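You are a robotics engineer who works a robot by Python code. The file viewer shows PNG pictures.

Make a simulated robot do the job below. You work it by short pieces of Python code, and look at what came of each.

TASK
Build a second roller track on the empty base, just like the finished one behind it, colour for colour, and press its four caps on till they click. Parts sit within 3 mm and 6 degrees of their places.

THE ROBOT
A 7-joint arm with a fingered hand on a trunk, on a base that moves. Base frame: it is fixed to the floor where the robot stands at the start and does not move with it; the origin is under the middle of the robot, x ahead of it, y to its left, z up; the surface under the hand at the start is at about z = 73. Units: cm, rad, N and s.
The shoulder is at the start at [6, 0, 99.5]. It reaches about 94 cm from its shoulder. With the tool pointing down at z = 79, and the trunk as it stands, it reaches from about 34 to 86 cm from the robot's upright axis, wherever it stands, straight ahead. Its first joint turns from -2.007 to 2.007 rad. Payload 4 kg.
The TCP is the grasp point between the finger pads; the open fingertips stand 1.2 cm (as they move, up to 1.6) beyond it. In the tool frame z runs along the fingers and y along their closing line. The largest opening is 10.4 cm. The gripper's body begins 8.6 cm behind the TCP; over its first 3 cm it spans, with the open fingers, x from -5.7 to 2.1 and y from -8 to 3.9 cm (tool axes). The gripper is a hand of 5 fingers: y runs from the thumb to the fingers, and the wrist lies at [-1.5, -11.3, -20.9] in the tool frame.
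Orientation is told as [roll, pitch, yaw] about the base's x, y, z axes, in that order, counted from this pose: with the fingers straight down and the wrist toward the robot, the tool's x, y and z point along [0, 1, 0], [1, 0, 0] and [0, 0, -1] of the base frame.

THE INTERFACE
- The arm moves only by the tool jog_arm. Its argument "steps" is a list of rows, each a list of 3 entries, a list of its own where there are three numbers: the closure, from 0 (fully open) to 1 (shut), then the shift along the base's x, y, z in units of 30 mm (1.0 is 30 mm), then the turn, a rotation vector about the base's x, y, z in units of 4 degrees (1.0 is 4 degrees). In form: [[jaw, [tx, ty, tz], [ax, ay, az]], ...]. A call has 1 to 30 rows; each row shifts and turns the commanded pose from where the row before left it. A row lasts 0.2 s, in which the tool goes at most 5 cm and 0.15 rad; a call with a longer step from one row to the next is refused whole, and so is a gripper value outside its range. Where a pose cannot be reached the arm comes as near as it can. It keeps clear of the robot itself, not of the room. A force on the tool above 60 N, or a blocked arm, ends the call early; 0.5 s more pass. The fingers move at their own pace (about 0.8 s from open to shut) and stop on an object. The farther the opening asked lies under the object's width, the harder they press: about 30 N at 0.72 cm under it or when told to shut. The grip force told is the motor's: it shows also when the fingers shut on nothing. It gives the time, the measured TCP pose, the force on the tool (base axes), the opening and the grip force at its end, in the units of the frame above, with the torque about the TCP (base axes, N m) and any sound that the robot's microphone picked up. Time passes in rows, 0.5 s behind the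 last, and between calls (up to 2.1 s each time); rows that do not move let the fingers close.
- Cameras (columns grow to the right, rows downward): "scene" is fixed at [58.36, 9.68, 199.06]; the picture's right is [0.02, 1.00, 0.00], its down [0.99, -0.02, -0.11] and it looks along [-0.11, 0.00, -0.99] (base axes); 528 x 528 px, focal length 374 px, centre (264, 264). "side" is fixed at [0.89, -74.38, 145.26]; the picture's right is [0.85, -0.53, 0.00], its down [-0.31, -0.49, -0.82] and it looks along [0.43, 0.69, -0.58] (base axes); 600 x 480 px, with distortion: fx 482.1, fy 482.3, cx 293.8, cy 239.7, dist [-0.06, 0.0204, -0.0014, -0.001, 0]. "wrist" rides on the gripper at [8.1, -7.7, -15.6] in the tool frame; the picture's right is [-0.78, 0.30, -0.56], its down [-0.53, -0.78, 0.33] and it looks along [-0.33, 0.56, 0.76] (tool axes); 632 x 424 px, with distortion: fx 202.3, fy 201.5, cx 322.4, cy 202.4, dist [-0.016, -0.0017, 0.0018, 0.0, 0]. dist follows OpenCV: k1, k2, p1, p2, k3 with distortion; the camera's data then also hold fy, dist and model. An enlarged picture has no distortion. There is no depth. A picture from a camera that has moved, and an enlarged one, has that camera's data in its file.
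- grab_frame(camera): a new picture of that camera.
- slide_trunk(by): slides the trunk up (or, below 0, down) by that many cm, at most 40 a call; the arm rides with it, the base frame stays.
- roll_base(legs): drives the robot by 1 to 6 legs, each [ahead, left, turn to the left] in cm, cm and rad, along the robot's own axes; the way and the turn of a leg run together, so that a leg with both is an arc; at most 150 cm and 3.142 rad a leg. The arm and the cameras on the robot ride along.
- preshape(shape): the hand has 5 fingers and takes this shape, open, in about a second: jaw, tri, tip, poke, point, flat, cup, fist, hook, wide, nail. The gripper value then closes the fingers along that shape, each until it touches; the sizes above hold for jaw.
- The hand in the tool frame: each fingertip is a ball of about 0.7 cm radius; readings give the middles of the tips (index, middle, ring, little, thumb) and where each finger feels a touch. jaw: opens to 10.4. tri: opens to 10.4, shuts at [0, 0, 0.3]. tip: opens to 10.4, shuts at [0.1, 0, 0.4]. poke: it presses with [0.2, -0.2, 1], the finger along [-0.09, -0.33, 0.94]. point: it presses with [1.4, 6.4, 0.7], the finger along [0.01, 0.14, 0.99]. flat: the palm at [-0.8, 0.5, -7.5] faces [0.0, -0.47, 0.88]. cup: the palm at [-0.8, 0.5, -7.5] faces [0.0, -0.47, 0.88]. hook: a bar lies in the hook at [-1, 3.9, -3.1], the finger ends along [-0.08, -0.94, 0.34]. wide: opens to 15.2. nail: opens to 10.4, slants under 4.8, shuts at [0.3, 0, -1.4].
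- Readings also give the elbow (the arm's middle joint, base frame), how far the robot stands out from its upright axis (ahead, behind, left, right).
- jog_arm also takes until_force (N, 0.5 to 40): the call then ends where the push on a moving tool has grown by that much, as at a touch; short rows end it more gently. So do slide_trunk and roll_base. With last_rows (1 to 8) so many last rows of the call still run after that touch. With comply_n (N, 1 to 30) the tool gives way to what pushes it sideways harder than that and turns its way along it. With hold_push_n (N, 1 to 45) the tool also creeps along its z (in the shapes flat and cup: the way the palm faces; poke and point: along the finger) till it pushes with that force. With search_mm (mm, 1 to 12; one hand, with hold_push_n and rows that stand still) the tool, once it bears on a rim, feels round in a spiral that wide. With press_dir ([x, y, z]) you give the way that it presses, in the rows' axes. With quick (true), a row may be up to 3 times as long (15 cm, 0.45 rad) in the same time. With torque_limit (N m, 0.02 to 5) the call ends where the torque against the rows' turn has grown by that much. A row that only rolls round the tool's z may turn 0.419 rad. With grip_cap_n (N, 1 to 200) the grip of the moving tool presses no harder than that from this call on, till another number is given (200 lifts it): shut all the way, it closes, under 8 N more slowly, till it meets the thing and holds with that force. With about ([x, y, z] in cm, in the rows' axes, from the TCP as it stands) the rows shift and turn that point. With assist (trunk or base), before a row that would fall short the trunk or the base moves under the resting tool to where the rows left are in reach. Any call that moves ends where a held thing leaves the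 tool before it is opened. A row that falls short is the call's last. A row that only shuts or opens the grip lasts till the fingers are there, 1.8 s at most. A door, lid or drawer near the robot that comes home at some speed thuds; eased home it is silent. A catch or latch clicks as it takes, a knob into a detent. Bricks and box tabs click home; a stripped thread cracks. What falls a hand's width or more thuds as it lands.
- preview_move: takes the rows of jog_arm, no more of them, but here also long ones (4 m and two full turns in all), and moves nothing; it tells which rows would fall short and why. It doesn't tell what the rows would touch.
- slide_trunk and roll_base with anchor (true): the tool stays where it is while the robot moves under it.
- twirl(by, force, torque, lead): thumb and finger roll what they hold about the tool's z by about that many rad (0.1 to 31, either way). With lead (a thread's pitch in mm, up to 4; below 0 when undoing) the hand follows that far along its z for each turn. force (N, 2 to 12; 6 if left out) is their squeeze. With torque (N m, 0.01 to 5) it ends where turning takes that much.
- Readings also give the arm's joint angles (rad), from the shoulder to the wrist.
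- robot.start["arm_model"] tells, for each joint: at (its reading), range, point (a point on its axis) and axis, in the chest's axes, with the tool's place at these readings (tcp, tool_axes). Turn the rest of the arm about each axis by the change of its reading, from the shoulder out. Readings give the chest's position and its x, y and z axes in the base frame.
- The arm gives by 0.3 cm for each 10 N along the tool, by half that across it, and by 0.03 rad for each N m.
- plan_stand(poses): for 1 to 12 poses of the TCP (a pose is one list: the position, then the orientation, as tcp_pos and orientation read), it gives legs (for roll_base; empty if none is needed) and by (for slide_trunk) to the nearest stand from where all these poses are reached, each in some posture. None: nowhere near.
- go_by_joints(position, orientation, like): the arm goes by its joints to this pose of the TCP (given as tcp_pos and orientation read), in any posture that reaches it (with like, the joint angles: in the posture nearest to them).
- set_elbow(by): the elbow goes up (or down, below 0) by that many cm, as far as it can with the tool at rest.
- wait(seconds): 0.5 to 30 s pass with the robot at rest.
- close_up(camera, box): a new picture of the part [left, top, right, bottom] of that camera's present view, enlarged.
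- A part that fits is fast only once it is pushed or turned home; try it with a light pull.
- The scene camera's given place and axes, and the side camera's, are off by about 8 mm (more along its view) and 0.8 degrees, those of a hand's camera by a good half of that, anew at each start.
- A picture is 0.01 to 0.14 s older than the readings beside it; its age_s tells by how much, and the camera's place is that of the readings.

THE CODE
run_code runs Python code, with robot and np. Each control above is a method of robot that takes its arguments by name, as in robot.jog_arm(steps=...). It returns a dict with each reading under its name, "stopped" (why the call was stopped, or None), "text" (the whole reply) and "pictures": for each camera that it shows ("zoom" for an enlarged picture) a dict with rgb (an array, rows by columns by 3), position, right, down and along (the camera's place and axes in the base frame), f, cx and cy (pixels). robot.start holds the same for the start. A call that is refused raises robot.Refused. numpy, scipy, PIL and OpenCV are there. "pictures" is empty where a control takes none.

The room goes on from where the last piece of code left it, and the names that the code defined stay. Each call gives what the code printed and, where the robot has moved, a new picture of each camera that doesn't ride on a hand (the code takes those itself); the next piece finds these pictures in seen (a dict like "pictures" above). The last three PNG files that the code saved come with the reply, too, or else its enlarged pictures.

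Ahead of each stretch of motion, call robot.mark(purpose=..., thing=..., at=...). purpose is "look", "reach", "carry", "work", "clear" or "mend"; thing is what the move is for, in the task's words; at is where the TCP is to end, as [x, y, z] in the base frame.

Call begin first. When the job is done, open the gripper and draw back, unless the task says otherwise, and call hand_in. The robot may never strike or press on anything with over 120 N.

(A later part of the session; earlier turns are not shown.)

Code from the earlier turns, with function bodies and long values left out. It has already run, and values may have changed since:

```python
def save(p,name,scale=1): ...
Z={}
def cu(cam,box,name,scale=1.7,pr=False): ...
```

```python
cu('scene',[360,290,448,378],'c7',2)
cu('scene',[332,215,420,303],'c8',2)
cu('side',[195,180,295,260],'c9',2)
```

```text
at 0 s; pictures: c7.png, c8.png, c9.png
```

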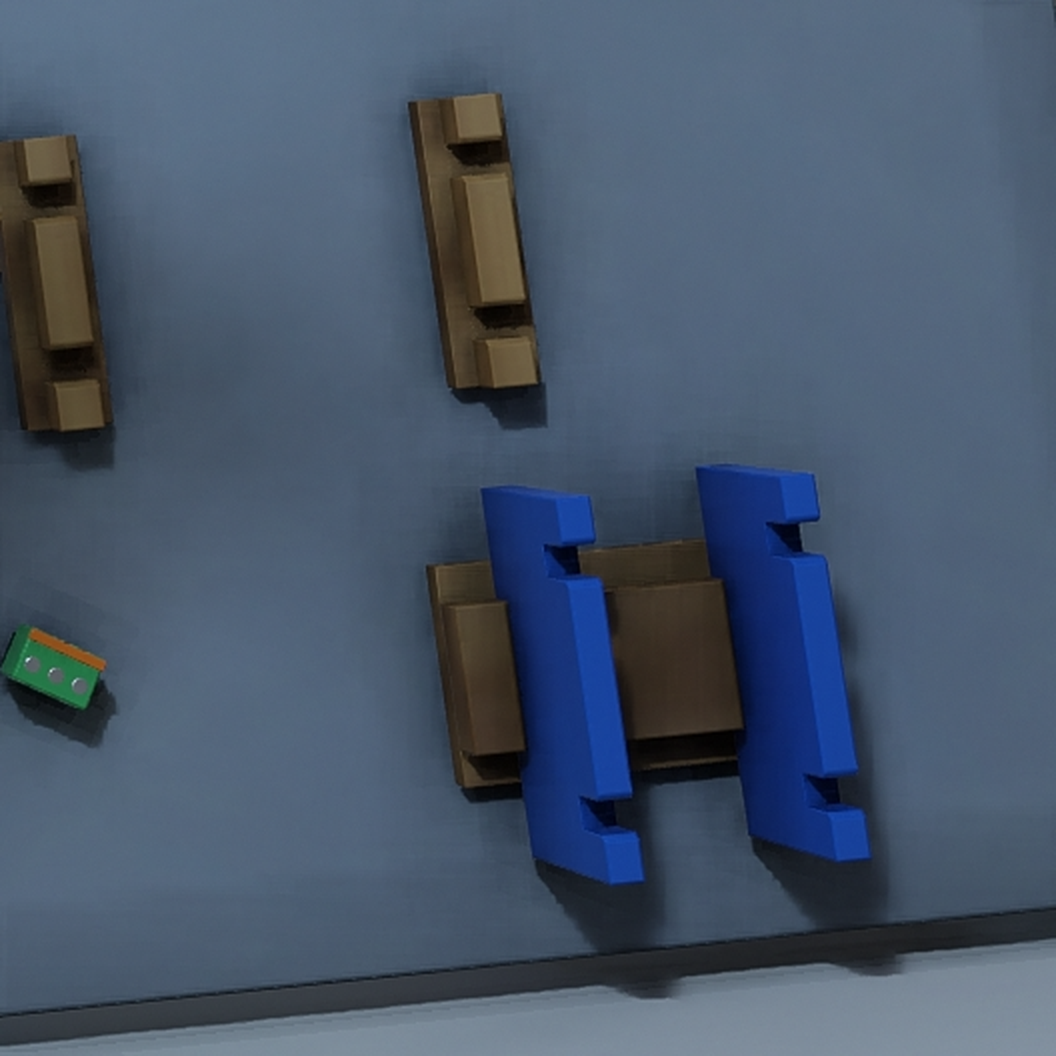

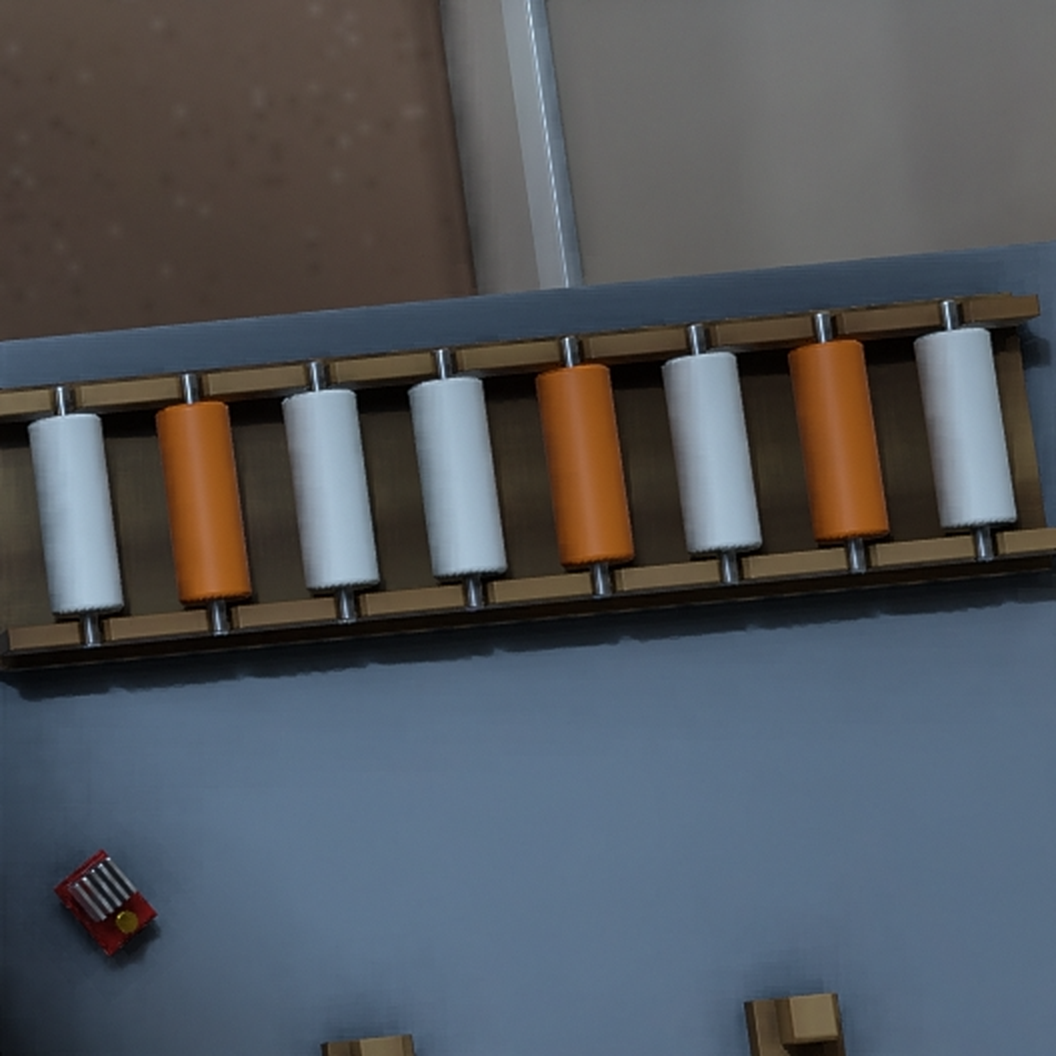

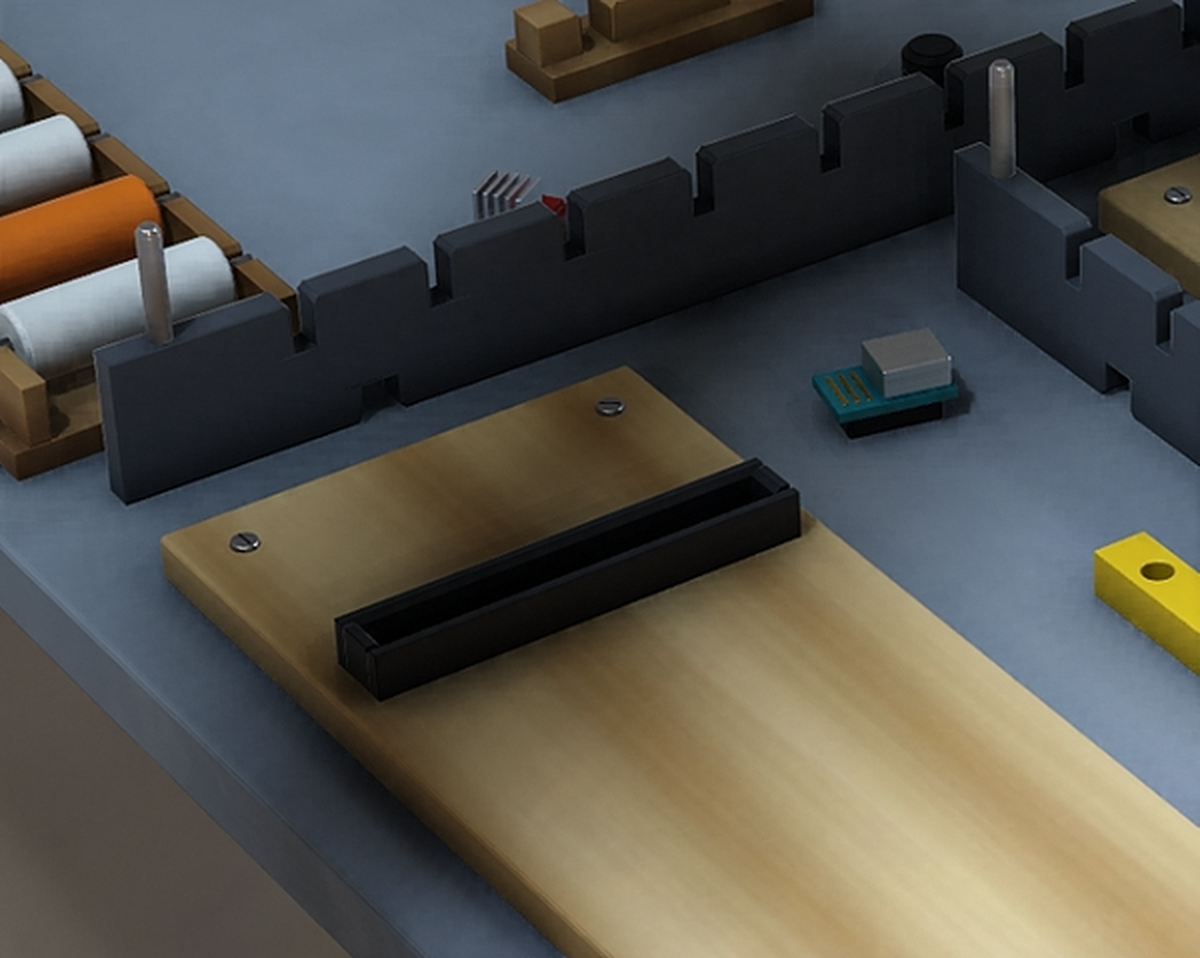

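```python
cu('wrist',[170,190,320,290],'d1',2,True)
cu('wrist',[200,90,350,190],'d2',2,True)
cu('wrist',[270,260,450,380],'d3',2,True)
```

```text
d1 (421, 632, 3) {'position': array([ 36.23,  30.58, 116.17]), 'right': array([ 0.2975, -0.7753,  0.5572]), 'down': array([-0.776 , -0.5363, -0.3319]), 'along': array([ 0.5561, -0.3337, -0.7611]), 'f': 839.7, 'cx': 640.9, 'cy': 53.0, 'age_s': 0.033}
d2 (421, 632, 3) {'position': array([ 36.23,  30.58, 116.17]), 'right': array([ 0.2975, -0.7753,  0.5572]), 'down': array([-0.776 , -0.5363, -0.3319]), 'along': array([ 0.5561, -0.3337, -0.7611]), 'f': 833.6, 'cx': 514.3, 'cy': 472.7, 'age_s': 0.033}
d3 (421, 632, 3) {'position': array([ 36.23,  30.58, 116.17]), 'right': array([ 0.2975, -0.7753,  0.5572]), 'down': array([-0.776 , -0.5363, -0.3319]), 'along': array([ 0.5561, -0.3337, -0.7611]), 'f': 690.3, 'cx': 184.4, 'cy': -197.5, 'age_s': 0.033}
at 0 s; pictures: d1.png, d2.png, d3.png
```

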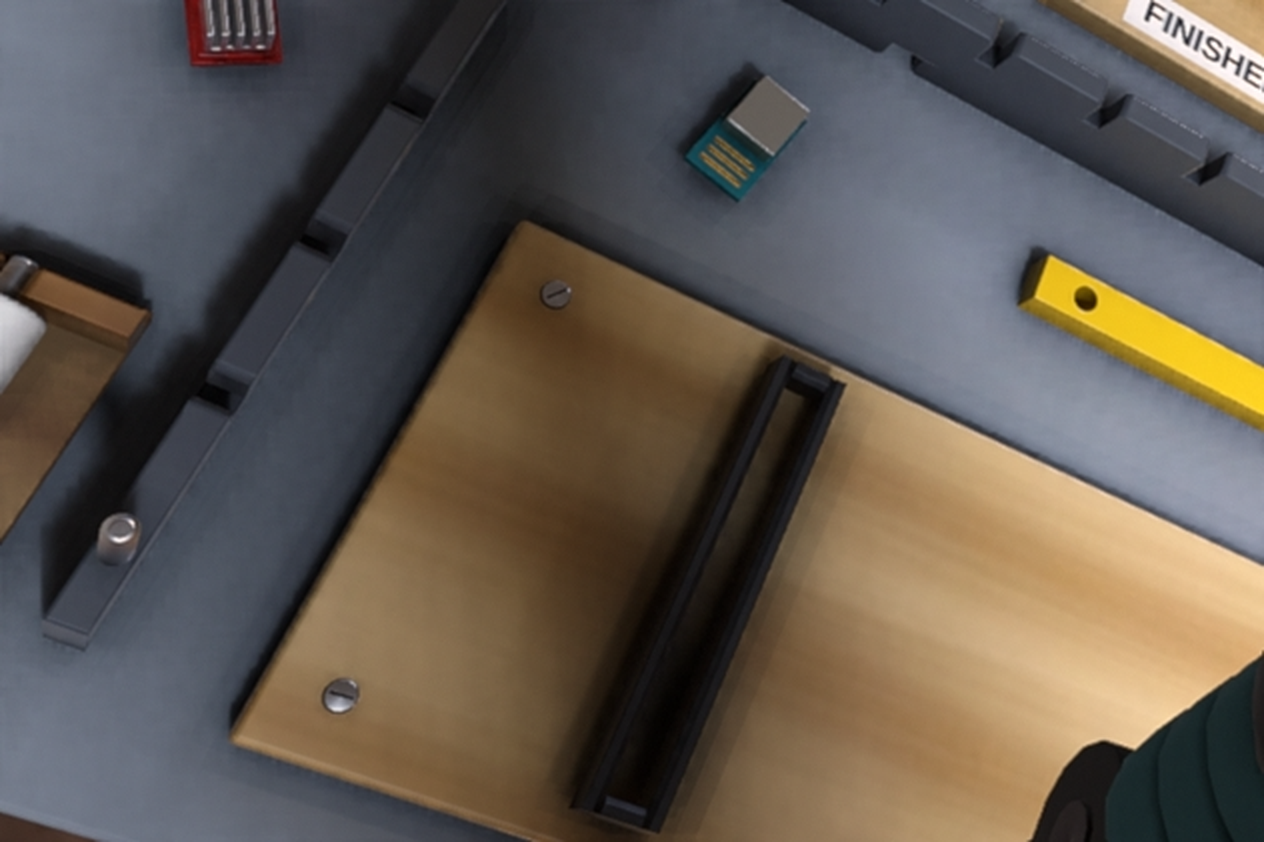

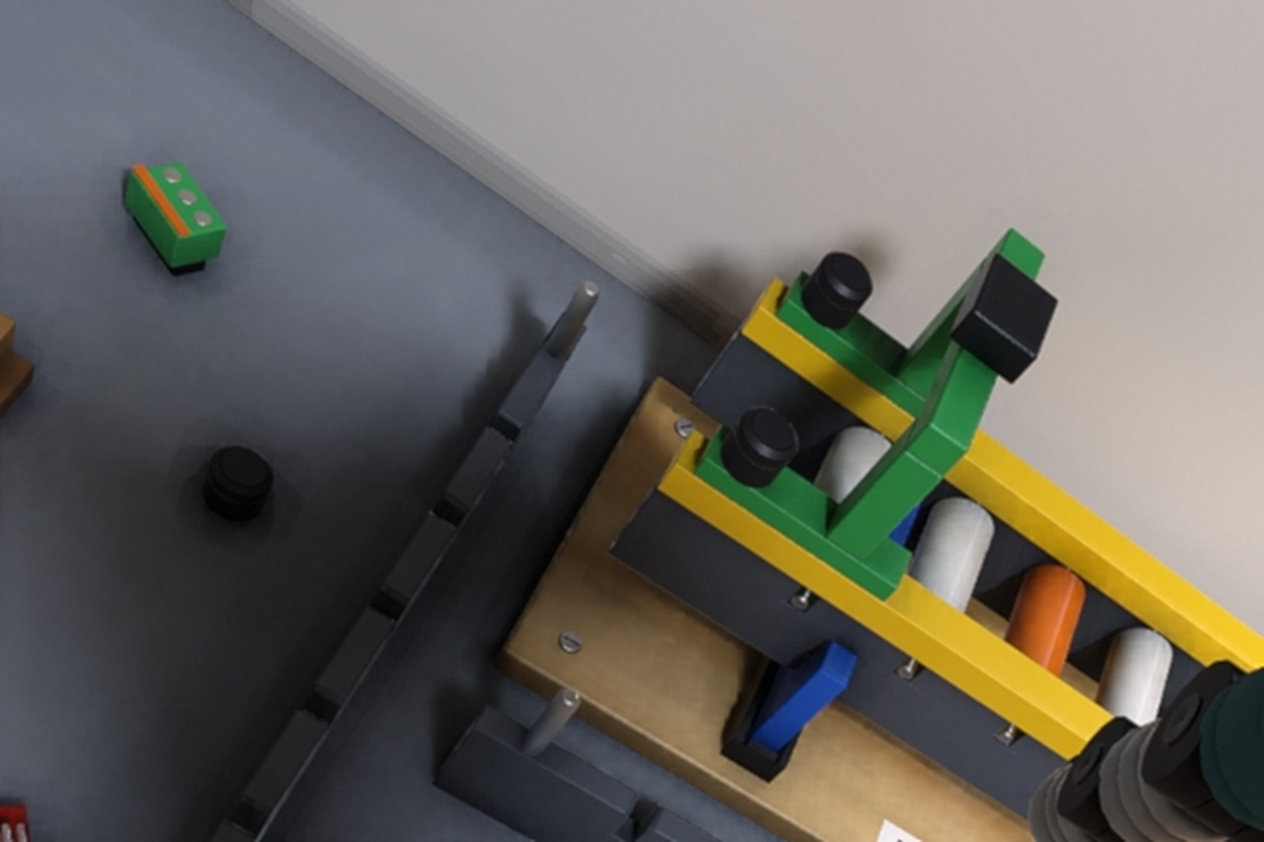

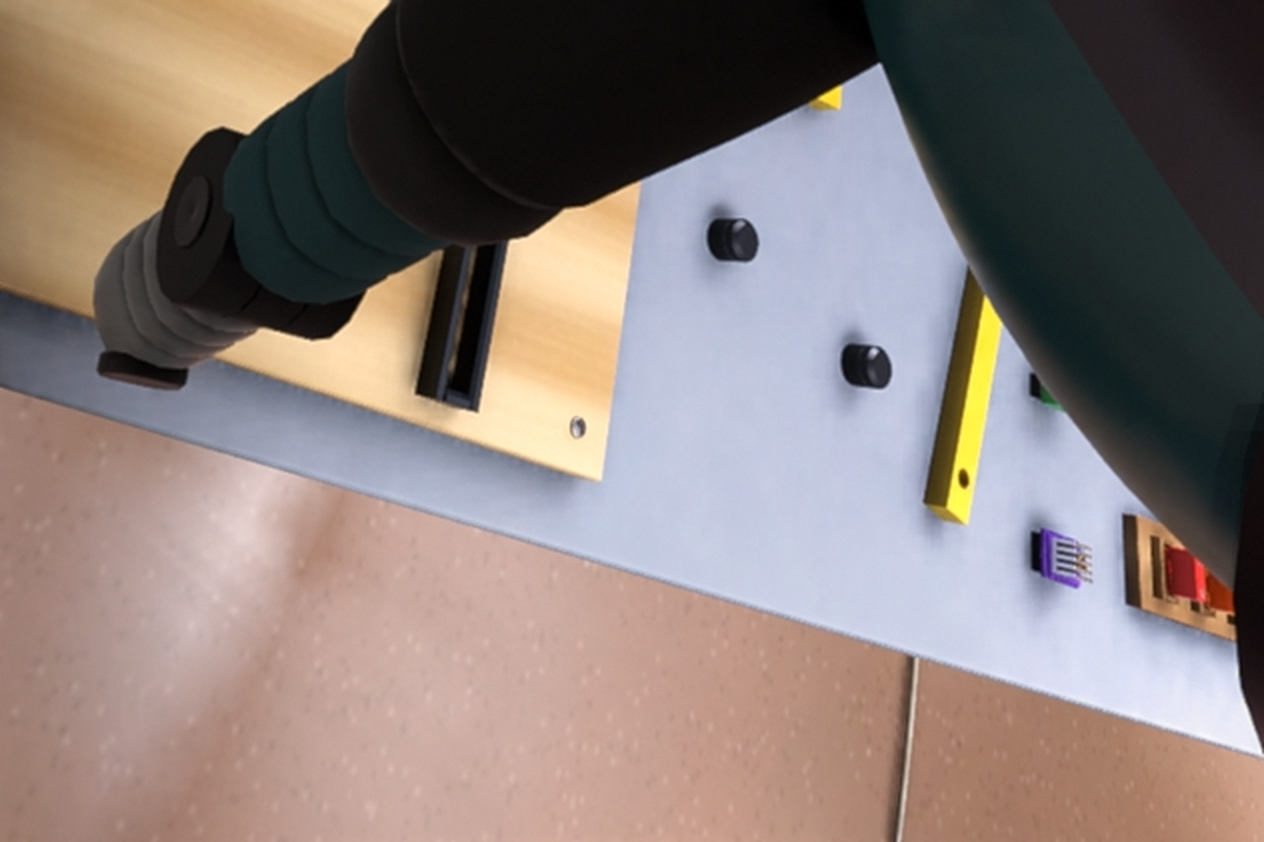

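```python
cu('side',[180,70,280,150],'d4',2)
cu('side',[365,230,465,310],'d5',2)
cu('scene',[115,315,203,403],'d6',2)
```

```text
at 0 s; pictures: d4.png, d5.png, d6.png
```

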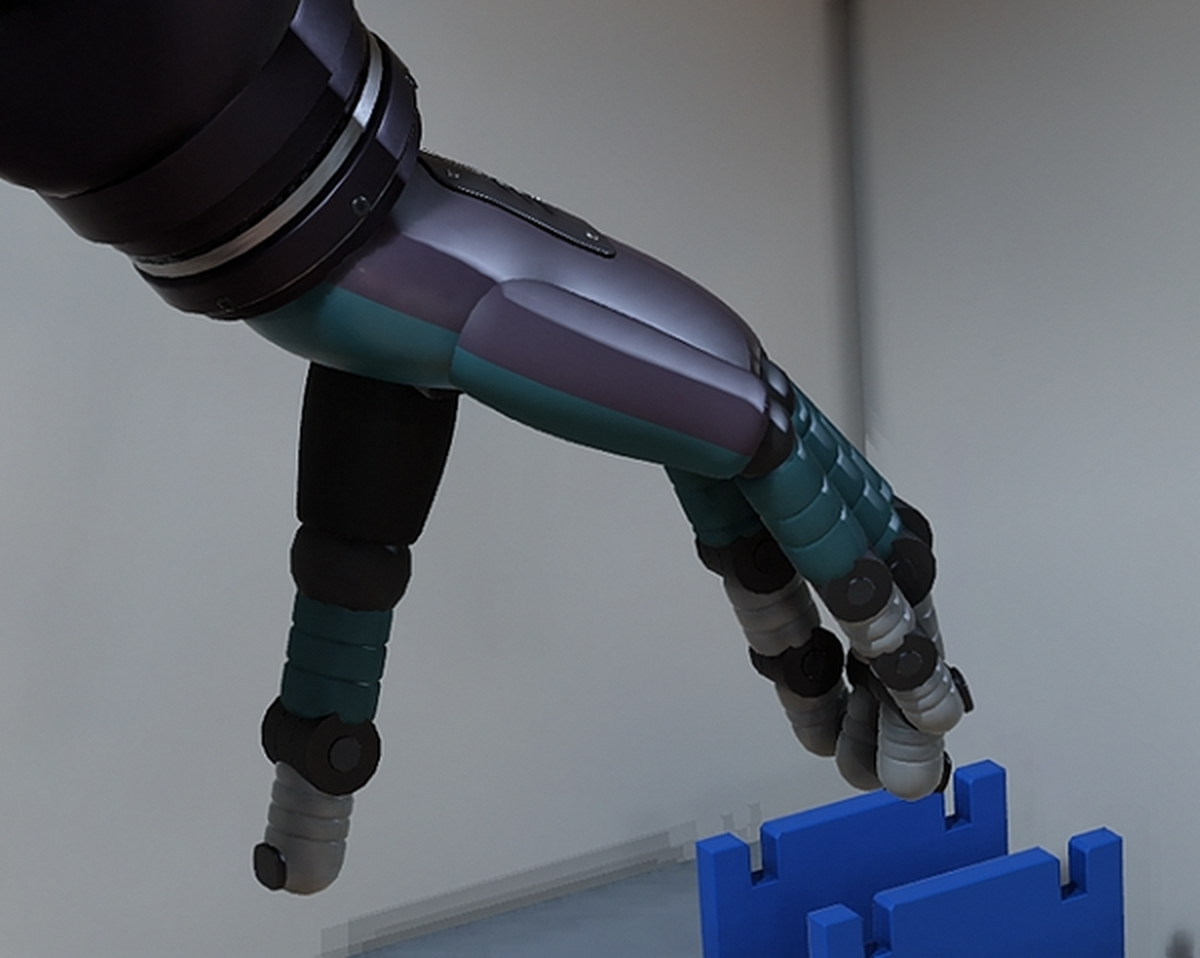

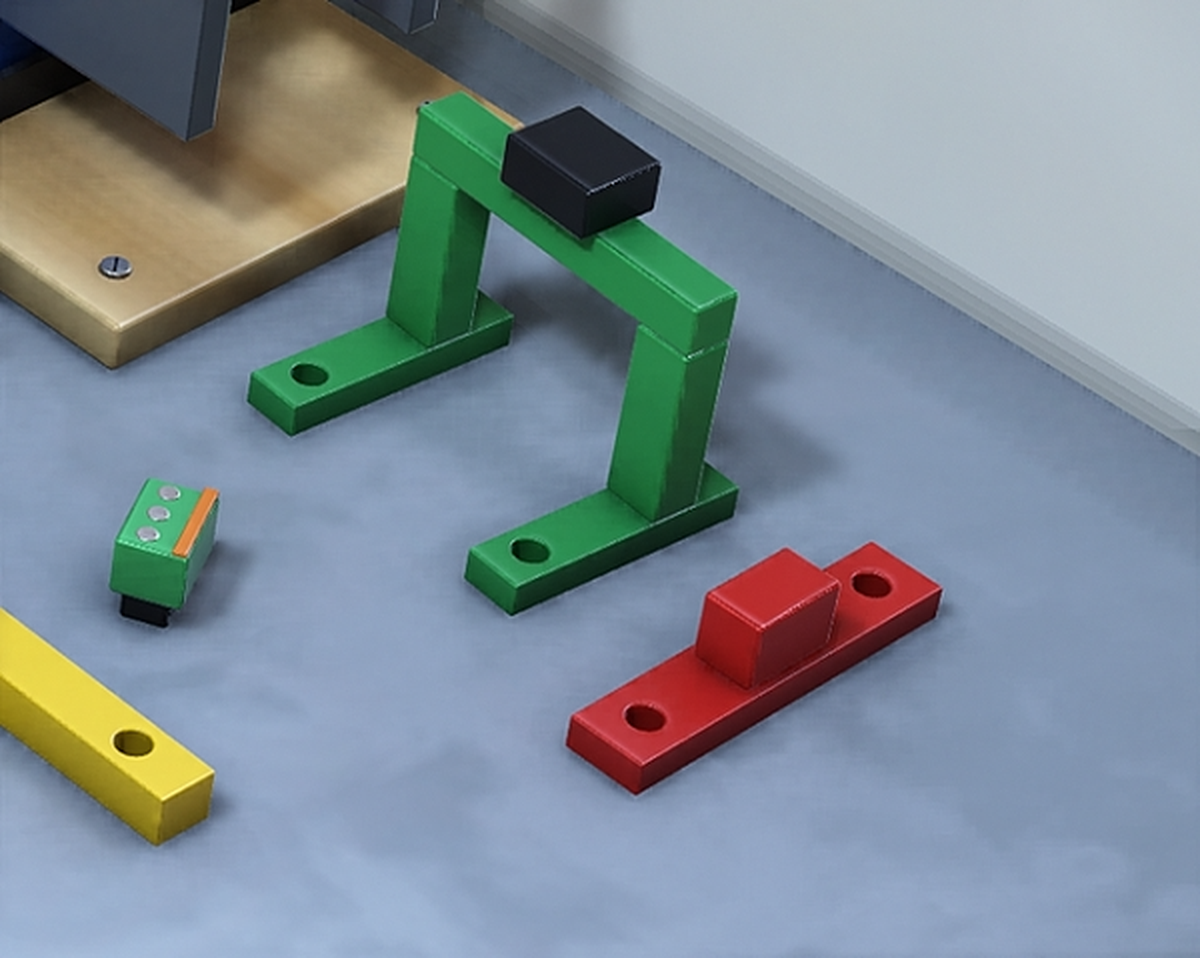

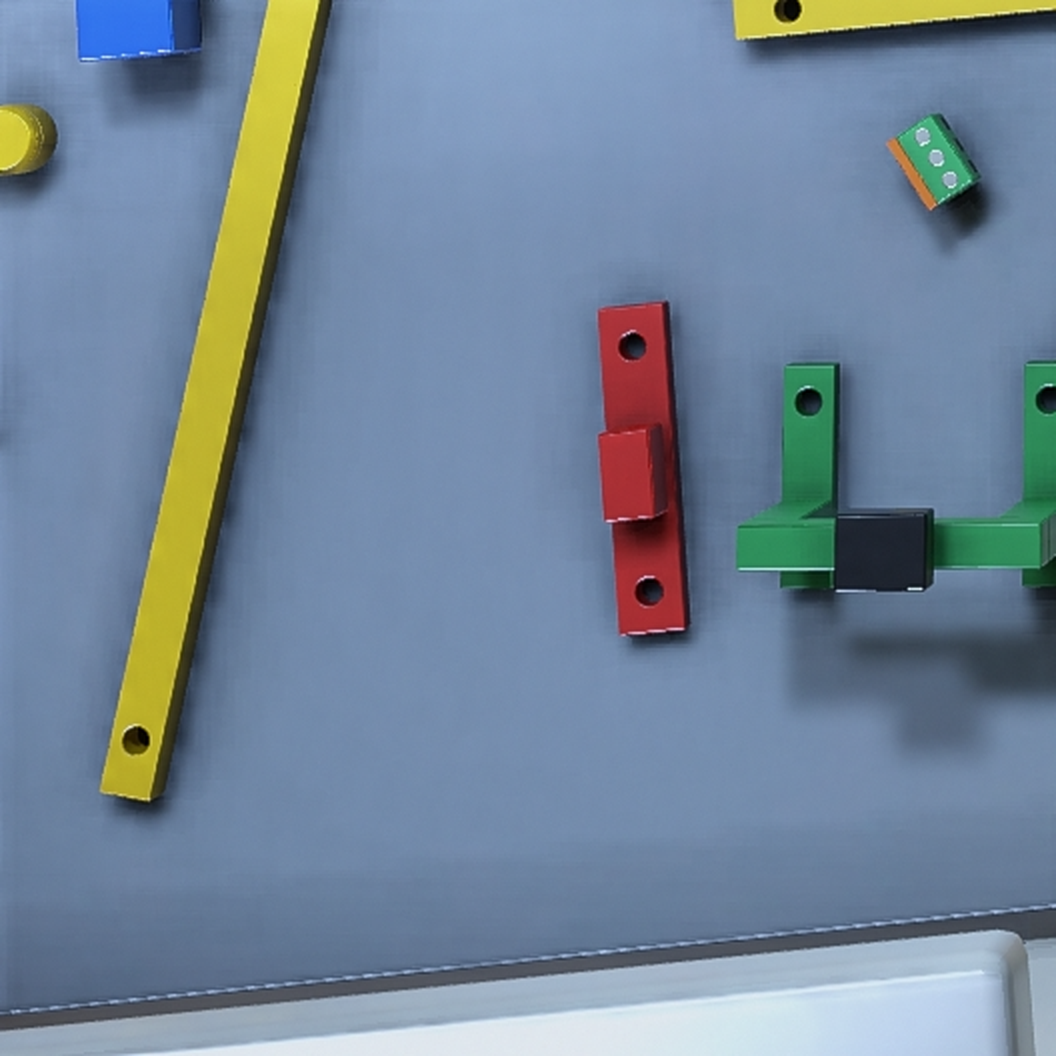

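```python
lib = r'''
import numpy as np, cv2
from scipy.spatial.transform import Rotation as Rot
from scipy.optimize import least_squares
from PIL import Image, ImageDraw
R0=np.array([[0,1,0],[1,0,0],[0,0,-1.]]).T
def Rof(o): return Rot.from_euler('xyz',o).as_matrix()@R0
def oof(R): return Rot.from_matrix(R@R0.T).as_euler('xyz')
def rv(v): return Rot.from_rotvec(v).as_matrix()
def orth(M):
    U,_,V=np.linalg.svd(M); return U@V
def camR(p): return orth(np.array([p['right'],p['down'],p['along']]).T)
'''
exec(lib)
POSES={}   # id -> (pos,R)
POSES[0]=(np.array(robot.start['tcp_pos']),Rof(robot.start['orientation']))
META={}
for n in Z:
    p=Z[n]
    cam='scene' if p['position'][2]>190 else ('side' if p['position'][1]<-70 else 'wrist')
    META[n]=dict(cam=cam,pose=0,scale=2 if n[0]!='a' else 1)
OBS=[]
def ob(img,**kw):
    for k,v in kw.items():
        OBS[:]=[o for o in OBS if not(o[0]==img and o[1]==k)]
        if v is not None: OBS.append((img,k,np.array(v[:2],float),v[2] if len(v)>2 else 1.5))
ob('b1',s_nr=(190,462),yA_l=(919,18),rA_r=(218,269),g2=(29,518),sc_nr=(185,554),sc_fr=(207,824))
ob('b2',s_nl=(703,400),yA_l=(199,78),rA_l=(704,209),rB_f=(934,660),sc_nl=(731,487),sc_fl=(764,754))
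ob('c1',b_nr=(175,304),b_fr=(202,645),yA_l=(979,798))
ob('c2',b_fl=(576,707),rB_n=(752,354),T1=(446,142),T2=(572,137),T3=(443,289),T4=(566,287),Tr1=(448,88),Tr2=(603,72))
ob('c4',cap1=(354,198),cap2=(660,261),yB_n=(144,118),yA_r=(547,548),red_n=(392,885),g1=(568,940),g2=(809,938),tb2=(696,698))
ob('c5',cap4=(259,527),ic=(517,539),tb3=(550,641))
ob('c6',cap4=(679,612),ic=(340,265),tb3=(412,123))
ob('c3',b_nr=(541,766),b_fr=(941,569),cap2=(1131,793))
ob('c9',b_nl=(244,541),b_fl=(609,405),s_nl=(1178,194),rB_n=(148,229),rA_l=(1001,66),yA_l=(1157,570),cap3=(932,47,3))
ob('b4',s_nr=(534,745),rA_r=(304,579),sc_nr=(606,283),sc_fr=(835,181),g2=(730,854))
ob('b3',s_nl=(219,733),rA_l=(43,605),sc_nl=(298,352),sc_fl=(515,279),tb1=(67,426))
ob('c7',tb1=(56,675))
ob('d1',b_nl=(340,694),b_fl=(555,294),rB_n=(120,527),yA_l=(1085,297))
ob('d2',tb1=(187,197),cap3=(240,470,3),rB_f=(590,289),rA_l=(570,697),s_nl=(569,641),sc_nl=(769,432),sc_fl=(845,275))
ob('d3',b_nr=(577,426),cap2=(742,241,3),cap1=(878,368,3),yB_n=(963,478))
ob('d4',T1=(453,175,3),T3=(592,236,3),Fthumb=(306,856,4),Fring=(910,768,4),Flittle=(932,706,4))
ob('d5',s_nr=(115,266),g2=(309,374),g1=(530,549),red_n=(645,716),red_f=(872,584),yA_r=(133,742),tb2=(158,513))
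ob('d6',red_n=(632,345),red_f=(649,591),g1=(808,401),yB_f=(136,740))
ob('a6',yB_f=(524,257,1),yB_n=(135,376,1),cap1=(107,306,1))
FIX={'Fthumb':[0,-5.9,0.18],'Fring':[-2.85,5.87,0.05],'Flittle':[-4.3,5.73,-1.91]}
LEVEL=[['s_nr','s_nl','b_nr','b_fr','b_nl','b_fl'],['yA_l','yA_r','yB_n','yB_f'],['cap1','cap2','cap3','cap4'],['rA_l','rA_r','rB_n','rB_f'],['sc_nr','sc_fr','sc_nl','sc_fl'],['g1','g2','red_n','red_f'],['tb1','tb2','tb3']]
DC={c:np.zeros(6) for c in ['scene','side','wrist']}
DP={}
PT={}
def campose(img,DC=None,DP_=None):
    DC=DC or globals()['DC']; DP_=DP if DP_ is None else DP_
    p=Z[img]; m=META[img]; d=DC[m['cam']]
    if 'R' not in m: m['R']=camR(p)
    R=m['R']; t=np.array(p['position'])+R@d[:3]; R=R@rv(d[3:])
    if m['cam']=='wrist' and m['pose'] in DP_:
        e=DP_[m['pose']]; P=POSES[m['pose']][0]; E=rv(e[3:])
        t=P+e[:3]+E@(t-P); R=E@R
    return t,R
def toolpose(i,DP_=None):
    DP_=DP if DP_ is None else DP_
    P,R=POSES[i]
    if i in DP_: e=DP_[i]; return P+e[:3],rv(e[3:])@R
    return P,R
def proj(img,X,cp=None):
    t,R=cp or campose(img); p=Z[img]; s=META[img]['scale']
    q=(np.asarray(X,float)-t)@R
    return np.stack([(q[...,0]/q[...,2]*p['f']+p['cx'])*s,(q[...,1]/q[...,2]*p['f']+p['cy'])*s],-1)
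def ray(img,uv):
    t,R=campose(img); p=Z[img]; s=META[img]['scale']
    d=R@np.array([(uv[0]/s-p['cx'])/p['f'],(uv[1]/s-p['cy'])/p['f'],1]); return t,d/np.linalg.norm(d)
def onz(img,uv,z):
    t,d=ray(img,uv); return t+d*(z-t[2])/d[2]
def tri(*pairs):
    A=np.zeros((3,3));b=np.zeros(3); rs=[ray(i,uv) for i,uv in pairs]
    for t,d in rs:
        M=np.eye(3)-np.outer(d,d); A+=M; b+=M@t
    X=np.linalg.solve(A,b)
    return X,[round(float(np.linalg.norm(np.cross(X-t,d))),3) for t,d in rs]
PSIG=(0.03,0.0012)
EXTRA=[]
def BA(show=True):
    from scipy.sparse import lil_matrix
    names=sorted({o[1] for o in OBS if o[1] not in FIX})
    for n in names:
        if n not in PT:
            os_=[o for o in OBS if o[1]==n]
            if n[0]=='T':
                o=os_[0]; P,R=POSES[META[o[0]]['pose']]; X=onz(o[0],o[2],P[2]+12); PT[n]=R.T@(X-P)
            else: PT[n]=onz(os_[0][0],os_[0][2],76)
    cams=list(DC); pids=sorted({META[o[0]]['pose'] for o in OBS if META[o[0]]['cam']=='wrist' or o[1][0] in 'TF'})
    x0=np.concatenate([DC[c] for c in cams]+[DP.get(i,np.zeros(6)) for i in pids]+[PT[n] for n in names])
    prior={n:PT[n].copy() for n in names}
    def unp(x):
        dc={c:x[6*i:6*i+6] for i,c in enumerate(cams)}; k=18
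        dp={p:x[k+6*i:k+6*i+6] for i,p in enumerate(pids)}; k+=6*len(pids)
        pt={n:x[k+3*i:k+3*i+3] for i,n in enumerate(names)}
        return dc,dp,pt
    def f(x,det=False):
        dc,dp,pt=unp(x); r=[]; cps={}; tps={}
        for img,n,uv,sg in OBS:
            if img not in cps: cps[img]=campose(img,dc,dp)
            X=np.array(FIX[n]) if n in FIX else pt[n]
            if n[0] in 'TF':
                i=META[img]['pose']
                if i not in tps: tps[i]=toolpose(i,dp)
                X=tps[i][0]+tps[i][1]@X
            r.append((proj(img,X,cps[img])-uv)/sg)
        if det: return r
        for c in cams:
            k=0.55 if c=='wrist' else 1
            r.append(dc[c]/(k*np.array([.5,.5,.9,.009,.009,.009])))
        for p in pids: r.append(dp[p]/np.repeat(PSIG,3))
        for L in LEVEL:
            z=np.array([pt[n][2] for n in L if n in pt]); 
            if len(z)>1: r.append((z-z.mean())/0.02)
        for n in names: r.append((pt[n]-prior[n])/50)
        for e in EXTRA: r.append(np.atleast_1d(e(pt)))
        return np.concatenate(r)
    s=least_squares(f,x0,loss='soft_l1',f_scale=2,x_scale='jac',max_nfev=30)
    dc,dp,pt=unp(s.x); DC.update(dc); DP.update(dp); PT.update(pt)
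    r=f(s.x,True)
    C=np.linalg.inv(s.jac.T@s.jac); sd=unp(np.sqrt(np.diag(C)))
    print('rms',np.sqrt(np.mean(np.square(r))))
    for o,e in zip(OBS,r):
        if np.abs(e).max()>2.2: print('  out',o[0],o[1],(e*o[3]).round(1))
    for c in cams: print(c,DC[c].round(4))
    if show:
        for n in names: print(n,PT[n].round(2),sd[2][n].round(2))
    return sd
np.set_printoptions(suppress=True,linewidth=160)
sd=BA()
```

```text
rms 23.251384001218284
  out b1 rA_r [3.9 0.7]
  out b1 sc_nr [14.6  0.2]
  out b1 sc_fr [21.3  0.3]
  out b2 rA_l [2.3 3.7]
  out b2 sc_nl [ 1.9 10.9]
  out b2 sc_fl [1.9 7.5]
  out c2 rB_n [0.5 5.7]
  out c3 cap2 [ 0.6 -5.8]
  out c9 b_nl [ -1.6 -10. ]
  out c9 b_fl [-2.  -5.1]
  out c9 rB_n [ 2.5 12.8]
  out c9 rA_l [ 0.7 20.7]
  out c9 yA_l [-0.  -8.9]
  out c9 cap3 [-11.4  -2.9]
  out b4 rA_r [ 0.8 37. ]
  out b4 sc_nr [  1.6 245.9]
  out b4 sc_fr [  1.8 235.9]
  out b3 rA_l [ 1.1 20.6]
  out b3 sc_nl [  1.2 194.1]
  out b3 sc_fl [  1.  190.6]
  out b3 tb1 [-3. -7.]
  out d1 b_nl [4.  0.8]
  out d1 b_fl [ 5.2 -3.1]
  out d1 yA_l [ 9.4 -2.6]
  out d2 tb1 [  6.9 -23.4]
  out d2 cap3 [12.5 -3.7]
  out d2 rA_l [-5.5  0.3]
  out d2 s_nl [ 8.5 -8.2]
  out d2 sc_nl [-96.5  69.2]
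  out d2 sc_fl [-93.2  68.3]
  out d3 yB_n [-4.8  0.3]
  out d4 Fthumb [-63.6 -11.3]
  out d4 Fring [-55.7   0.6]
  out d4 Flittle [-52.8  -5.2]
  out d5 red_f [ 5.9 -0.2]
  out d6 red_f [-3.   4.4]
  out a6 yB_f [-0.1  2.3]
  out a6 cap1 [ 0.9 -3.2]
scene [ 0.0943 -0.2156  0.1132  0.0019  0.0007 -0.0017]
side [ 1.3825 -0.3638 -0.5271 -0.001   0.0099 -0.0138]
wrist [ 0.9843 -0.3282  1.4412 -0.0102  0.0111 -0.019 ]
T1 [ -3.43  -1.95 -13.01] [0.4  0.35 0.16]
T2 [ -1.01  -1.98 -13.14] [ 6.75  9.09 48.71]
T3 [ -3.4    0.69 -11.5 ] [0.4  0.35 0.16]
T4 [ -1.23   0.96 -13.25] [ 6.68  7.47 48.99]
Tr1 [ -3.38  -2.97 -13.2 ] [ 5.41  9.67 48.76]
Tr2 [ -0.36  -3.26 -13.07] [ 7.09  9.78 48.53]
b_fl [50.89 26.28 74.69] [0.39 0.46 0.31]
b_fr [53.69 -7.33 74.73] [0.4  0.4  0.31]
b_nl [41.43 25.51 74.7 ] [0.38 0.45 0.31]
b_nr [44.19 -8.13 74.71] [0.39 0.4  0.31]
cap1 [ 51.04 -22.98  75.14] [0.43 0.41 0.32]
cap2 [ 52.87 -14.56  75.12] [0.41 0.4  0.32]
cap3 [65.1  36.6  75.14] [0.46 0.54 0.32]
cap4 [ 56.43 -50.15  75.16] [0.51 0.5  0.32]
g1 [ 71.35 -17.01  74.58] [0.46 0.43 0.31]
g2 [ 71.37 -10.49  74.56] [0.45 0.43 0.31]
ic [ 56.81 -43.04  75.26] [0.49 0.48 0.32]
rA_l [61.98 27.22 79.33] [0.4  0.47 0.3 ]
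rA_r [64.54 -4.61 79.3 ] [0.41 0.42 0.3 ]
rB_f [73.67 32.72 79.28] [0.44 0.51 0.3 ]
rB_n [41.95 30.73 79.31] [0.38 0.46 0.3 ]
red_f [ 76.46 -21.33  74.59] [0.49 0.45 0.32]
red_n [ 69.79 -21.82  74.58] [0.46 0.44 0.31]
s_nl [67.15 27.62 74.71] [0.42 0.48 0.31]
s_nr [70.   -5.94 74.79] [0.44 0.43 0.31]
sc_fl [76.18 28.34 79.2 ] [0.7  0.72 3.38]
sc_fr [78.79 -4.48 79.19] [0.74 0.46 3.38]
sc_nl [69.41 27.7  79.2 ] [0.59 0.69 3.38]
sc_nr [71.89 -5.22 79.19] [0.58 0.47 3.38]
tb1 [71.41 42.27 75.62] [0.45 0.55 0.31]
tb2 [ 64.81 -13.36  75.64] [0.43 0.42 0.31]
tb3 [ 59.62 -41.84  75.66] [0.49 0.47 0.31]
yA_l [58.21 14.03 74.84] [0.39 0.43 0.31]
yA_r [ 60.72 -17.64  74.86] [0.43 0.42 0.31]
yB_f [ 80.02 -34.92  74.88] [0.53 0.49 0.31]
yB_n [ 48.72 -28.95  74.88] [0.44 0.43 0.31]
at 0 s; pictures: none, as the robot has not moved
```

```python
import inspect
_ls=least_squares
def least_squares(f,x0,**k):
    s=_ls(f,x0,x_scale='jac',max_nfev=25)
    return _ls(f,s.x,loss='soft_l1',f_scale=2,x_scale='jac',max_nfev=15)
for c in DC: DC[c]=np.zeros(6)
DP.clear()
for n in list(PT):
    os_=[(o[0],o[2]) for o in OBS if o[1]==n]
    if len({META[o[0]]['cam'] for o in os_})>1 and n[0]!='T': PT[n]=tri(*os_)[0]
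sd=BA()
```

```text
rms 0.3458467363269858
scene [ 0.551   0.0812 -0.5581  0.0131  0.008   0.0045]
side [ 0.1953 -0.222  -0.9069 -0.0011  0.0067  0.0006]
wrist [ 0.1445  0.0697  0.2535 -0.0037  0.0013 -0.0032]
T1 [ -2.21  -2.49 -12.96] [0.23 0.12 0.13]
T2 [  0.19  -2.46 -13.41] [ 7.12  9.59 48.55]
T3 [ -2.19   0.16 -11.4 ] [0.23 0.12 0.12]
T4 [ -0.05   0.51 -13.5 ] [ 7.03  7.97 48.86]
Tr1 [ -2.19  -3.46 -13.44] [ 5.78 10.18 48.61]
Tr2 [  0.85  -3.74 -13.36] [ 7.46 10.27 48.36]
b_fl [49.98 27.84 74.05] [0.14 0.25 0.22]
b_fr [52.52 -6.18 74.05] [0.17 0.23 0.22]
b_nl [40.38 27.12 74.05] [0.12 0.25 0.22]
b_nr [42.94 -6.89 74.05] [0.16 0.23 0.22]
cap1 [ 49.74 -21.99  74.19] [0.2  0.27 0.22]
cap2 [ 51.69 -13.43  74.2 ] [0.19 0.24 0.22]
cap3 [64.82 38.51 74.2 ] [0.21 0.31 0.22]
cap4 [ 54.99 -49.43  74.2 ] [0.28 0.37 0.22]
g1 [ 70.3  -16.06  73.58] [0.25 0.26 0.22]
g2 [70.38 -9.45 73.57] [0.24 0.25 0.22]
ic [ 55.44 -42.26  74.31] [0.26 0.34 0.23]
rA_l [61.07 28.5  79.48] [0.17 0.26 0.19]
rA_r [63.47 -3.51 79.48] [0.2  0.23 0.19]
rB_f [72.93 34.03 79.48] [0.23 0.29 0.19]
rB_n [40.88 32.23 79.47] [0.12 0.26 0.19]
red_f [ 75.3  -20.4   73.57] [0.27 0.28 0.22]
red_n [ 68.69 -20.91  73.58] [0.25 0.27 0.22]
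s_nl [66.39 29.09 74.05] [0.2  0.27 0.22]
s_nr [68.92 -4.94 74.05] [0.23 0.24 0.22]
sc_fl [74.54 28.71 84.38] [0.23 0.27 0.17]
sc_fr [76.94 -3.34 84.38] [0.25 0.25 0.17]
sc_nl [67.95 28.17 84.39] [0.2  0.26 0.17]
sc_nr [70.34 -3.85 84.38] [0.22 0.24 0.17]
tb1 [70.89 43.92 74.77] [0.23 0.32 0.22]
tb2 [ 63.73 -12.33  74.76] [0.22 0.25 0.22]
tb3 [ 58.25 -41.08  74.76] [0.26 0.33 0.22]
yA_l [57.26 15.4  73.97] [0.16 0.23 0.22]
yA_r [ 59.58 -16.61  73.97] [0.21 0.26 0.22]
yB_f [ 78.86 -34.15  73.97] [0.31 0.33 0.22]
yB_n [ 47.38 -27.95  73.97] [0.21 0.28 0.22]
at 0 s; pictures: none, as the robot has not moved
```

```python
def frame():
    global C0,YAW,Uu,Vv,ZT
    C0=np.mean([PT[n] for n in ['b_fl','b_fr','b_nl','b_nr']],0)
    d=(PT['b_fl']+PT['b_nl']+PT['s_nl']-PT['b_fr']-PT['b_nr']-PT['s_nr'])
    YAW=np.arctan2(-d[0],d[1]); Vv=np.array([np.cos(YAW),np.sin(YAW),0]); Uu=np.array([-np.sin(YAW),np.cos(YAW),0])
    ZT=(PT['red_n'][2]-0.8+PT['yA_l'][2]-1.2)/2
    C0[2]=ZT
frame()
def loc(X): X=np.asarray(X)-C0; return np.array([X@Vv,X@Uu,X[2]])
def wld(v,u,h): return C0+v*Vv+u*Uu+np.array([0,0,h])
print(C0,YAW)
def T(name,*p):
    X,e=tri(*p); print(name,loc(X).round(2),e); return X
T('base corner nr top',('c1',(120,264)),('c3',(529,843)))
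T('base corner fr top',('c1',(155,698)),('c3',(1042,587)))
def onplane(img,uv,ax,val):
    t,d=ray(img,uv); n=[Vv,Uu,np.array([0,0,1.])][ax]
    return t+d*(val-(t-C0)@n)/(d@n)
def P_(name,img,uv,ax,val):
    X=onplane(img,uv,ax,val); print(name,loc(X).round(2)); return X
P_('base corner nr bottom','c3',(529,886),1,-18.5)
T('socket R corner n,r',('c1',(359,259)),('c3',(352,574)))
T('socket R corner n,l',('c1',(424,253)),('c3',(298,537)))
T('socket R corner f,r',('c1',(393,649)),('c3',(799,373)))
T('socket R corner f,l',('c1',(458,643)),('c3',(746,332)))
for uv in [(380,277),(410,275),(408,632),(440,630)]: P_('inner','c1',uv,2,2.4)
T('socket L corner f,r',('c2',(329,753)),('c9',(799,490)),('d1',(845,383)))
T('socket L corner n,r',('c9',(380,653)),('d1',(659,832)))
T('socket L corner n,l',('c9',(336,619)),('d1',(571,807)))
print('supports')
T('S1 top near right',('c7',(557,495)),('b5',(524,392)))
T('S1 top near left',('c7',(590,495)),('b5',(508,379)))
T('S1 top far right',('c7',(610,884)),('b5',(825,302)))
T('S1 top far left',('c7',(643,881)),('b5',(808,291)))
T('S1 bot near right',('c7',(481,488)),('b5',(533,569)))
T('S1 bot far right',('c7',(534,857)),('b5',(828,478)))
T('S2 top near right',('c7',(780,473)),('b5',(411,317)))
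T('S2 top near left',('c7',(813,473)),('b5',(395,305)))
T('S2 top far right',('c7',(837,861)),('b5',(708,232)))
T('S2 top far left',('c7',(871,858)),('b5',(692,222)))
T('S2 bot near right',('c7',(696,467)),('b5',(421,492)))
for n in ['rA_l','rA_r','rB_n','rB_f','yA_l','yA_r','sc_nl','sc_fl','sc_nr','sc_fr']: print(n,loc(PT[n]).round(2))
```

```text
[46.45269775 10.47421708 72.77393145] 0.07465020195871513
base corner nr top [ -6.12 -18.52   1.15] [0.014, 0.014]
base corner fr top [  6.16 -18.5    1.13] [0.004, 0.004]
base corner nr bottom [ -6.13 -18.5    0.07]
socket R corner n,r [ -5.38 -11.7    2.58] [0.033, 0.033]
socket R corner n,l [-5.41 -9.9   2.3 ] [0.035, 0.035]
socket R corner f,r [  5.5  -11.67   2.38] [0.003, 0.003]
socket R corner f,l [ 5.52 -9.89  2.29] [0.018, 0.018]
inner [ -4.87 -11.15   2.4 ]
inner [ -4.84 -10.31   2.4 ]
inner [  5.08 -11.22   2.4 ]
inner [  5.11 -10.34   2.4 ]
socket L corner f,r [5.47 9.95 2.42] [0.031, 0.017, 0.03]
socket L corner n,r [-5.39  9.9   2.46] [0.06, 0.06]
socket L corner n,l [-5.43 11.83  2.28] [0.096, 0.096]
supports
S1 top near right [23.05 44.31  6.2 ] [0.058, 0.058]
S1 top near left [23.11 45.18  6.24] [0.033, 0.033]
S1 top far right [33.13 44.26  6.25] [0.006, 0.006]
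S1 top far left [33.14 45.13  6.27] [0.009, 0.009]
S1 bot near right [23.1  44.3   0.82] [0.006, 0.006]
S1 bot far right [33.17 44.35  0.76] [0.001, 0.001]
S2 top near right [23.06 50.29  6.27] [0.059, 0.059]
S2 top near left [23.11 51.17  6.3 ] [0.023, 0.023]
S2 top far right [33.14 50.29  6.28] [0.021, 0.021]
S2 top far left [33.17 51.19  6.27] [0.034, 0.034]
S2 bot near right [23.11 50.34  0.83] [0.008, 0.008]
rA_l [15.92 16.88  6.7 ]
rA_r [ 15.92 -15.21   6.7 ]
rB_n [-3.94 22.11  6.7 ]
rB_f [28.16 21.52  6.7 ]
yA_l [11.15  4.11  1.2 ]
yA_r [ 11.07 -27.99   1.2 ]
sc_nl [22.76 16.04 11.61]
sc_fl [29.37 16.09 11.61]
sc_nr [ 22.76 -16.07  11.61]
sc_fr [ 29.38 -16.05  11.61]
at 0 s; pictures: none, as the robot has not moved
```

```python
print('support notch (face u=44.3)')
for uv in [(563,383),(567,424),(593,417),(593,370),(757,320),(764,364),(790,357),(790,310)]: P_('n','b5',uv,1,44.3)
print('sample near rail outer face v=22.36')
for uv in [(608,618),(620,472),(444,408),(464,420),(325,332),(346,345),(212,259),(232,272),(101,189),(121,201),(402,483),(402,395)]: P_('r','b4',uv,0,22.36)
for uv in [(455,399),(336,324),(222,250),(112,181),(8,112)]: P_('axle','b4',uv,0,22.3)
for uv in [(371,583),(465,643),(563,706),(667,772),(771,840),(881,909)]: P_('axle','b3',uv,0,22.3)
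P_('r','b3',(245,604),0,22.36)
print('rail A near face v=15.52')
for uv in [(314,884),(330,737),(83,712),(88,680),(117,702),(118,740),(156,668),(173,679),(42,583),(60,594)]: P_('r','b4',uv,0,15.52)
print('rail A top, scene')
for uv in [(177,255),(178,283),(347,239),(369,237),(480,226),(502,224),(1005,176),(1030,172)]: P_('r','b1',uv,2,4.0)
for uv in [(744,188),(746,215),(550,206),(578,203)]: P_('r','b2',uv,2,4.0)
print('rollers in the rack')
ends=[((60,386),(92,646)),((190,373),(221,634)),((317,361),(347,621)),((443,349),(474,609)),((570,336),(602,596)),((696,324),(730,584)),((822,312),(857,572)),((948,300),(985,561))]
sd_=[(577,659),(508,594),(440,531),(376,469),(313,411),(252,354),(193,299),(136,245)]
for e,s in zip(ends,sd_):
    X=T('axle near',('c8',e[0]),('b6',s)); P_('   far','c8',e[1],2,loc(X)[2])
for uv in [(29,422),(102,418),(53,611),(123,607)]: P_('roller corner','c8',uv,2,2.4)
print('red')
T('knob top',('d6',(599,434)),('d5',(762,629))); T('knob top',('d6',(605,521)),('d5',(840,581)));T('knob top',('d6',(646,431)),('d5',(708,594)));T('knob top',('d6',(652,518)),('d5',(786,548)))
T('plate',('d6',(599,310)),('d5',(641,767)));T('plate',('d6',(620,636)),('d5',(942,589)))
print('green')
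T('box',('d6',(835,514)),('d5',(588,193)));T('box',('d6',(835,590)),('d5',(661,165)));T('box',('d6',(924,513)),('d5',(507,136)));T('box',('d6',(923,590)),('d5',(579,106)))
T('beam',('d6',(738,526)),('d5',(697,310)));T('beam',('d6',(737,570)),('d5',(737,293)))
T('foot',('d6',(785,366)),('d5',(516,588)));T('foot',('d6',(781,586)),('d5',(739,488)))
for n in ['g1','g2','red_n','red_f','yB_n','yB_f','cap1','cap2','cap3','cap4','tb1','tb2']: print(n,loc(PT[n]).round(2))
```

```text
support notch (face u=44.3)
n [24.38 44.3   6.11]
n [24.44 44.3   4.86]
n [25.3  44.3   4.84]
n [25.37 44.3   6.23]
n [30.85 44.3   6.29]
n [31.04 44.3   4.9 ]
n [31.93 44.3   4.88]
n [31.97 44.3   6.29]
sample near rail outer face v=22.36
r [ 22.36 -17.63   4.41]
r [ 22.36 -17.43   7.93]
r [ 22.36 -12.45   6.81]
r [ 22.36 -13.05   6.83]
r [22.36 -8.8   6.8 ]
r [22.36 -9.45  6.81]
r [22.36 -5.19  6.8 ]
r [22.36 -5.84  6.8 ]
r [22.36 -1.51  6.77]
r [22.36 -2.18  6.79]
r [ 22.36 -11.49   4.38]
r [ 22.36 -11.22   6.48]
axle [ 22.3  -12.79   7.24]
axle [22.3  -9.16  7.21]
axle [22.3  -5.54  7.23]
axle [22.3  -1.91  7.19]
axle [22.3   1.65  7.25]
axle [22.3  12.47  7.18]
axle [22.3   8.89  7.19]
axle [22.3   5.29  7.18]
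axle [22.3  1.6  7.2]
axle [22.3  -1.96  7.17]
axle [22.3  -5.57  7.21]
r [22.36 17.53  4.33]
rail A near face v=15.52
r [ 15.52 -16.7    0.05]
r [ 15.52 -16.73   3.84]
r [15.52 -9.43  0.09]
r [15.52 -9.52  0.99]
r [ 15.52 -10.46   0.97]
r [ 15.52 -10.57   0.03]
r [ 15.52 -11.56   2.51]
r [ 15.52 -12.09   2.54]
r [15.52 -7.88  2.58]
r [15.52 -8.47  2.63]
rail A top, scene
r [ 15.55 -16.62   4.  ]
r [ 16.3  -16.65   4.  ]
r [ 15.57 -12.01   4.  ]
r [ 15.58 -11.42   4.  ]
r [15.58 -8.4   4.  ]
r [15.58 -7.81  4.  ]
r [15.63  5.88  4.  ]
r [15.59  6.56  4.  ]
r [15.56 18.43  4.  ]
r [16.28 18.4   4.  ]
r [15.53 13.12  4.  ]
r [15.52 13.89  4.  ]
rollers in the rack
axle near [-6.68 26.44  2.06] [0.065, 0.065]
   far [ 0.68 26.47  2.06]
axle near [-6.67 30.13  2.03] [0.101, 0.101]
   far [ 0.69 30.13  2.03]
axle near [-6.68 33.76  2.03] [0.091, 0.091]
   far [ 0.67 33.7   2.03]
axle near [-6.67 37.34  2.08] [0.094, 0.094]
   far [ 0.68 37.29  2.08]
axle near [-6.69 40.98  2.06] [0.107, 0.107]
   far [ 0.66 40.93  2.06]
axle near [-6.69 44.58  2.07] [0.101, 0.101]
   far [ 0.67 44.57  2.07]
axle near [-6.69 48.2   2.07] [0.096, 0.096]
   far [ 0.68 48.18  2.07]
axle near [-6.69 51.8   2.1 ] [0.093, 0.093]
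   far [ 0.72 51.81  2.1 ]
roller corner [-5.75 25.4   2.4 ]
roller corner [-5.67 27.47  2.4 ]
roller corner [-0.37 25.43  2.4 ]
roller corner [-0.29 27.4   2.4 ]
red
knob top [ 22.02 -33.62   2.34] [0.013, 0.013]
knob top [ 24.32 -33.59   2.37] [0.002, 0.002]
knob top [ 22.04 -32.32   2.32] [0.025, 0.025]
knob top [ 24.34 -32.3    2.32] [0.042, 0.042]
plate [ 18.79 -33.82   0.69] [0.006, 0.006]
plate [ 27.58 -33.8    0.68] [0.021, 0.021]
green
box [ 24.22 -26.32   7.38] [0.02, 0.02]
box [ 26.16 -26.47   7.32] [0.01, 0.01]
box [ 24.42 -24.02   7.34] [0.022, 0.022]
box [ 26.36 -24.18   7.35] [0.033, 0.033]
beam [ 24.42 -29.14   6.15] [0.0, 0.0]
beam [ 25.52 -29.23   6.13] [0.028, 0.028]
foot [ 20.8  -28.82   0.7 ] [0.009, 0.009]
foot [ 26.7  -29.35   0.74] [0.015, 0.015]
g1 [ 21.8  -28.24   0.8 ]
g2 [ 22.37 -21.66   0.8 ]
red_n [ 19.83 -32.95   0.8 ]
red_f [ 26.46 -32.94   0.79]
yB_n [ -1.94 -38.39   1.2 ]
yB_f [ 28.99 -46.92   1.2 ]
cap1 [  0.86 -32.62   1.42]
cap2 [  3.44 -24.23   1.42]
cap3 [20.41 26.59  1.42]
cap4 [  4.05 -60.38   1.43]
tb1 [26.87 31.53  1.99]
tb2 [ 15.53 -24.03   1.99]
at 0 s; pictures: none, as the robot has not moved
```

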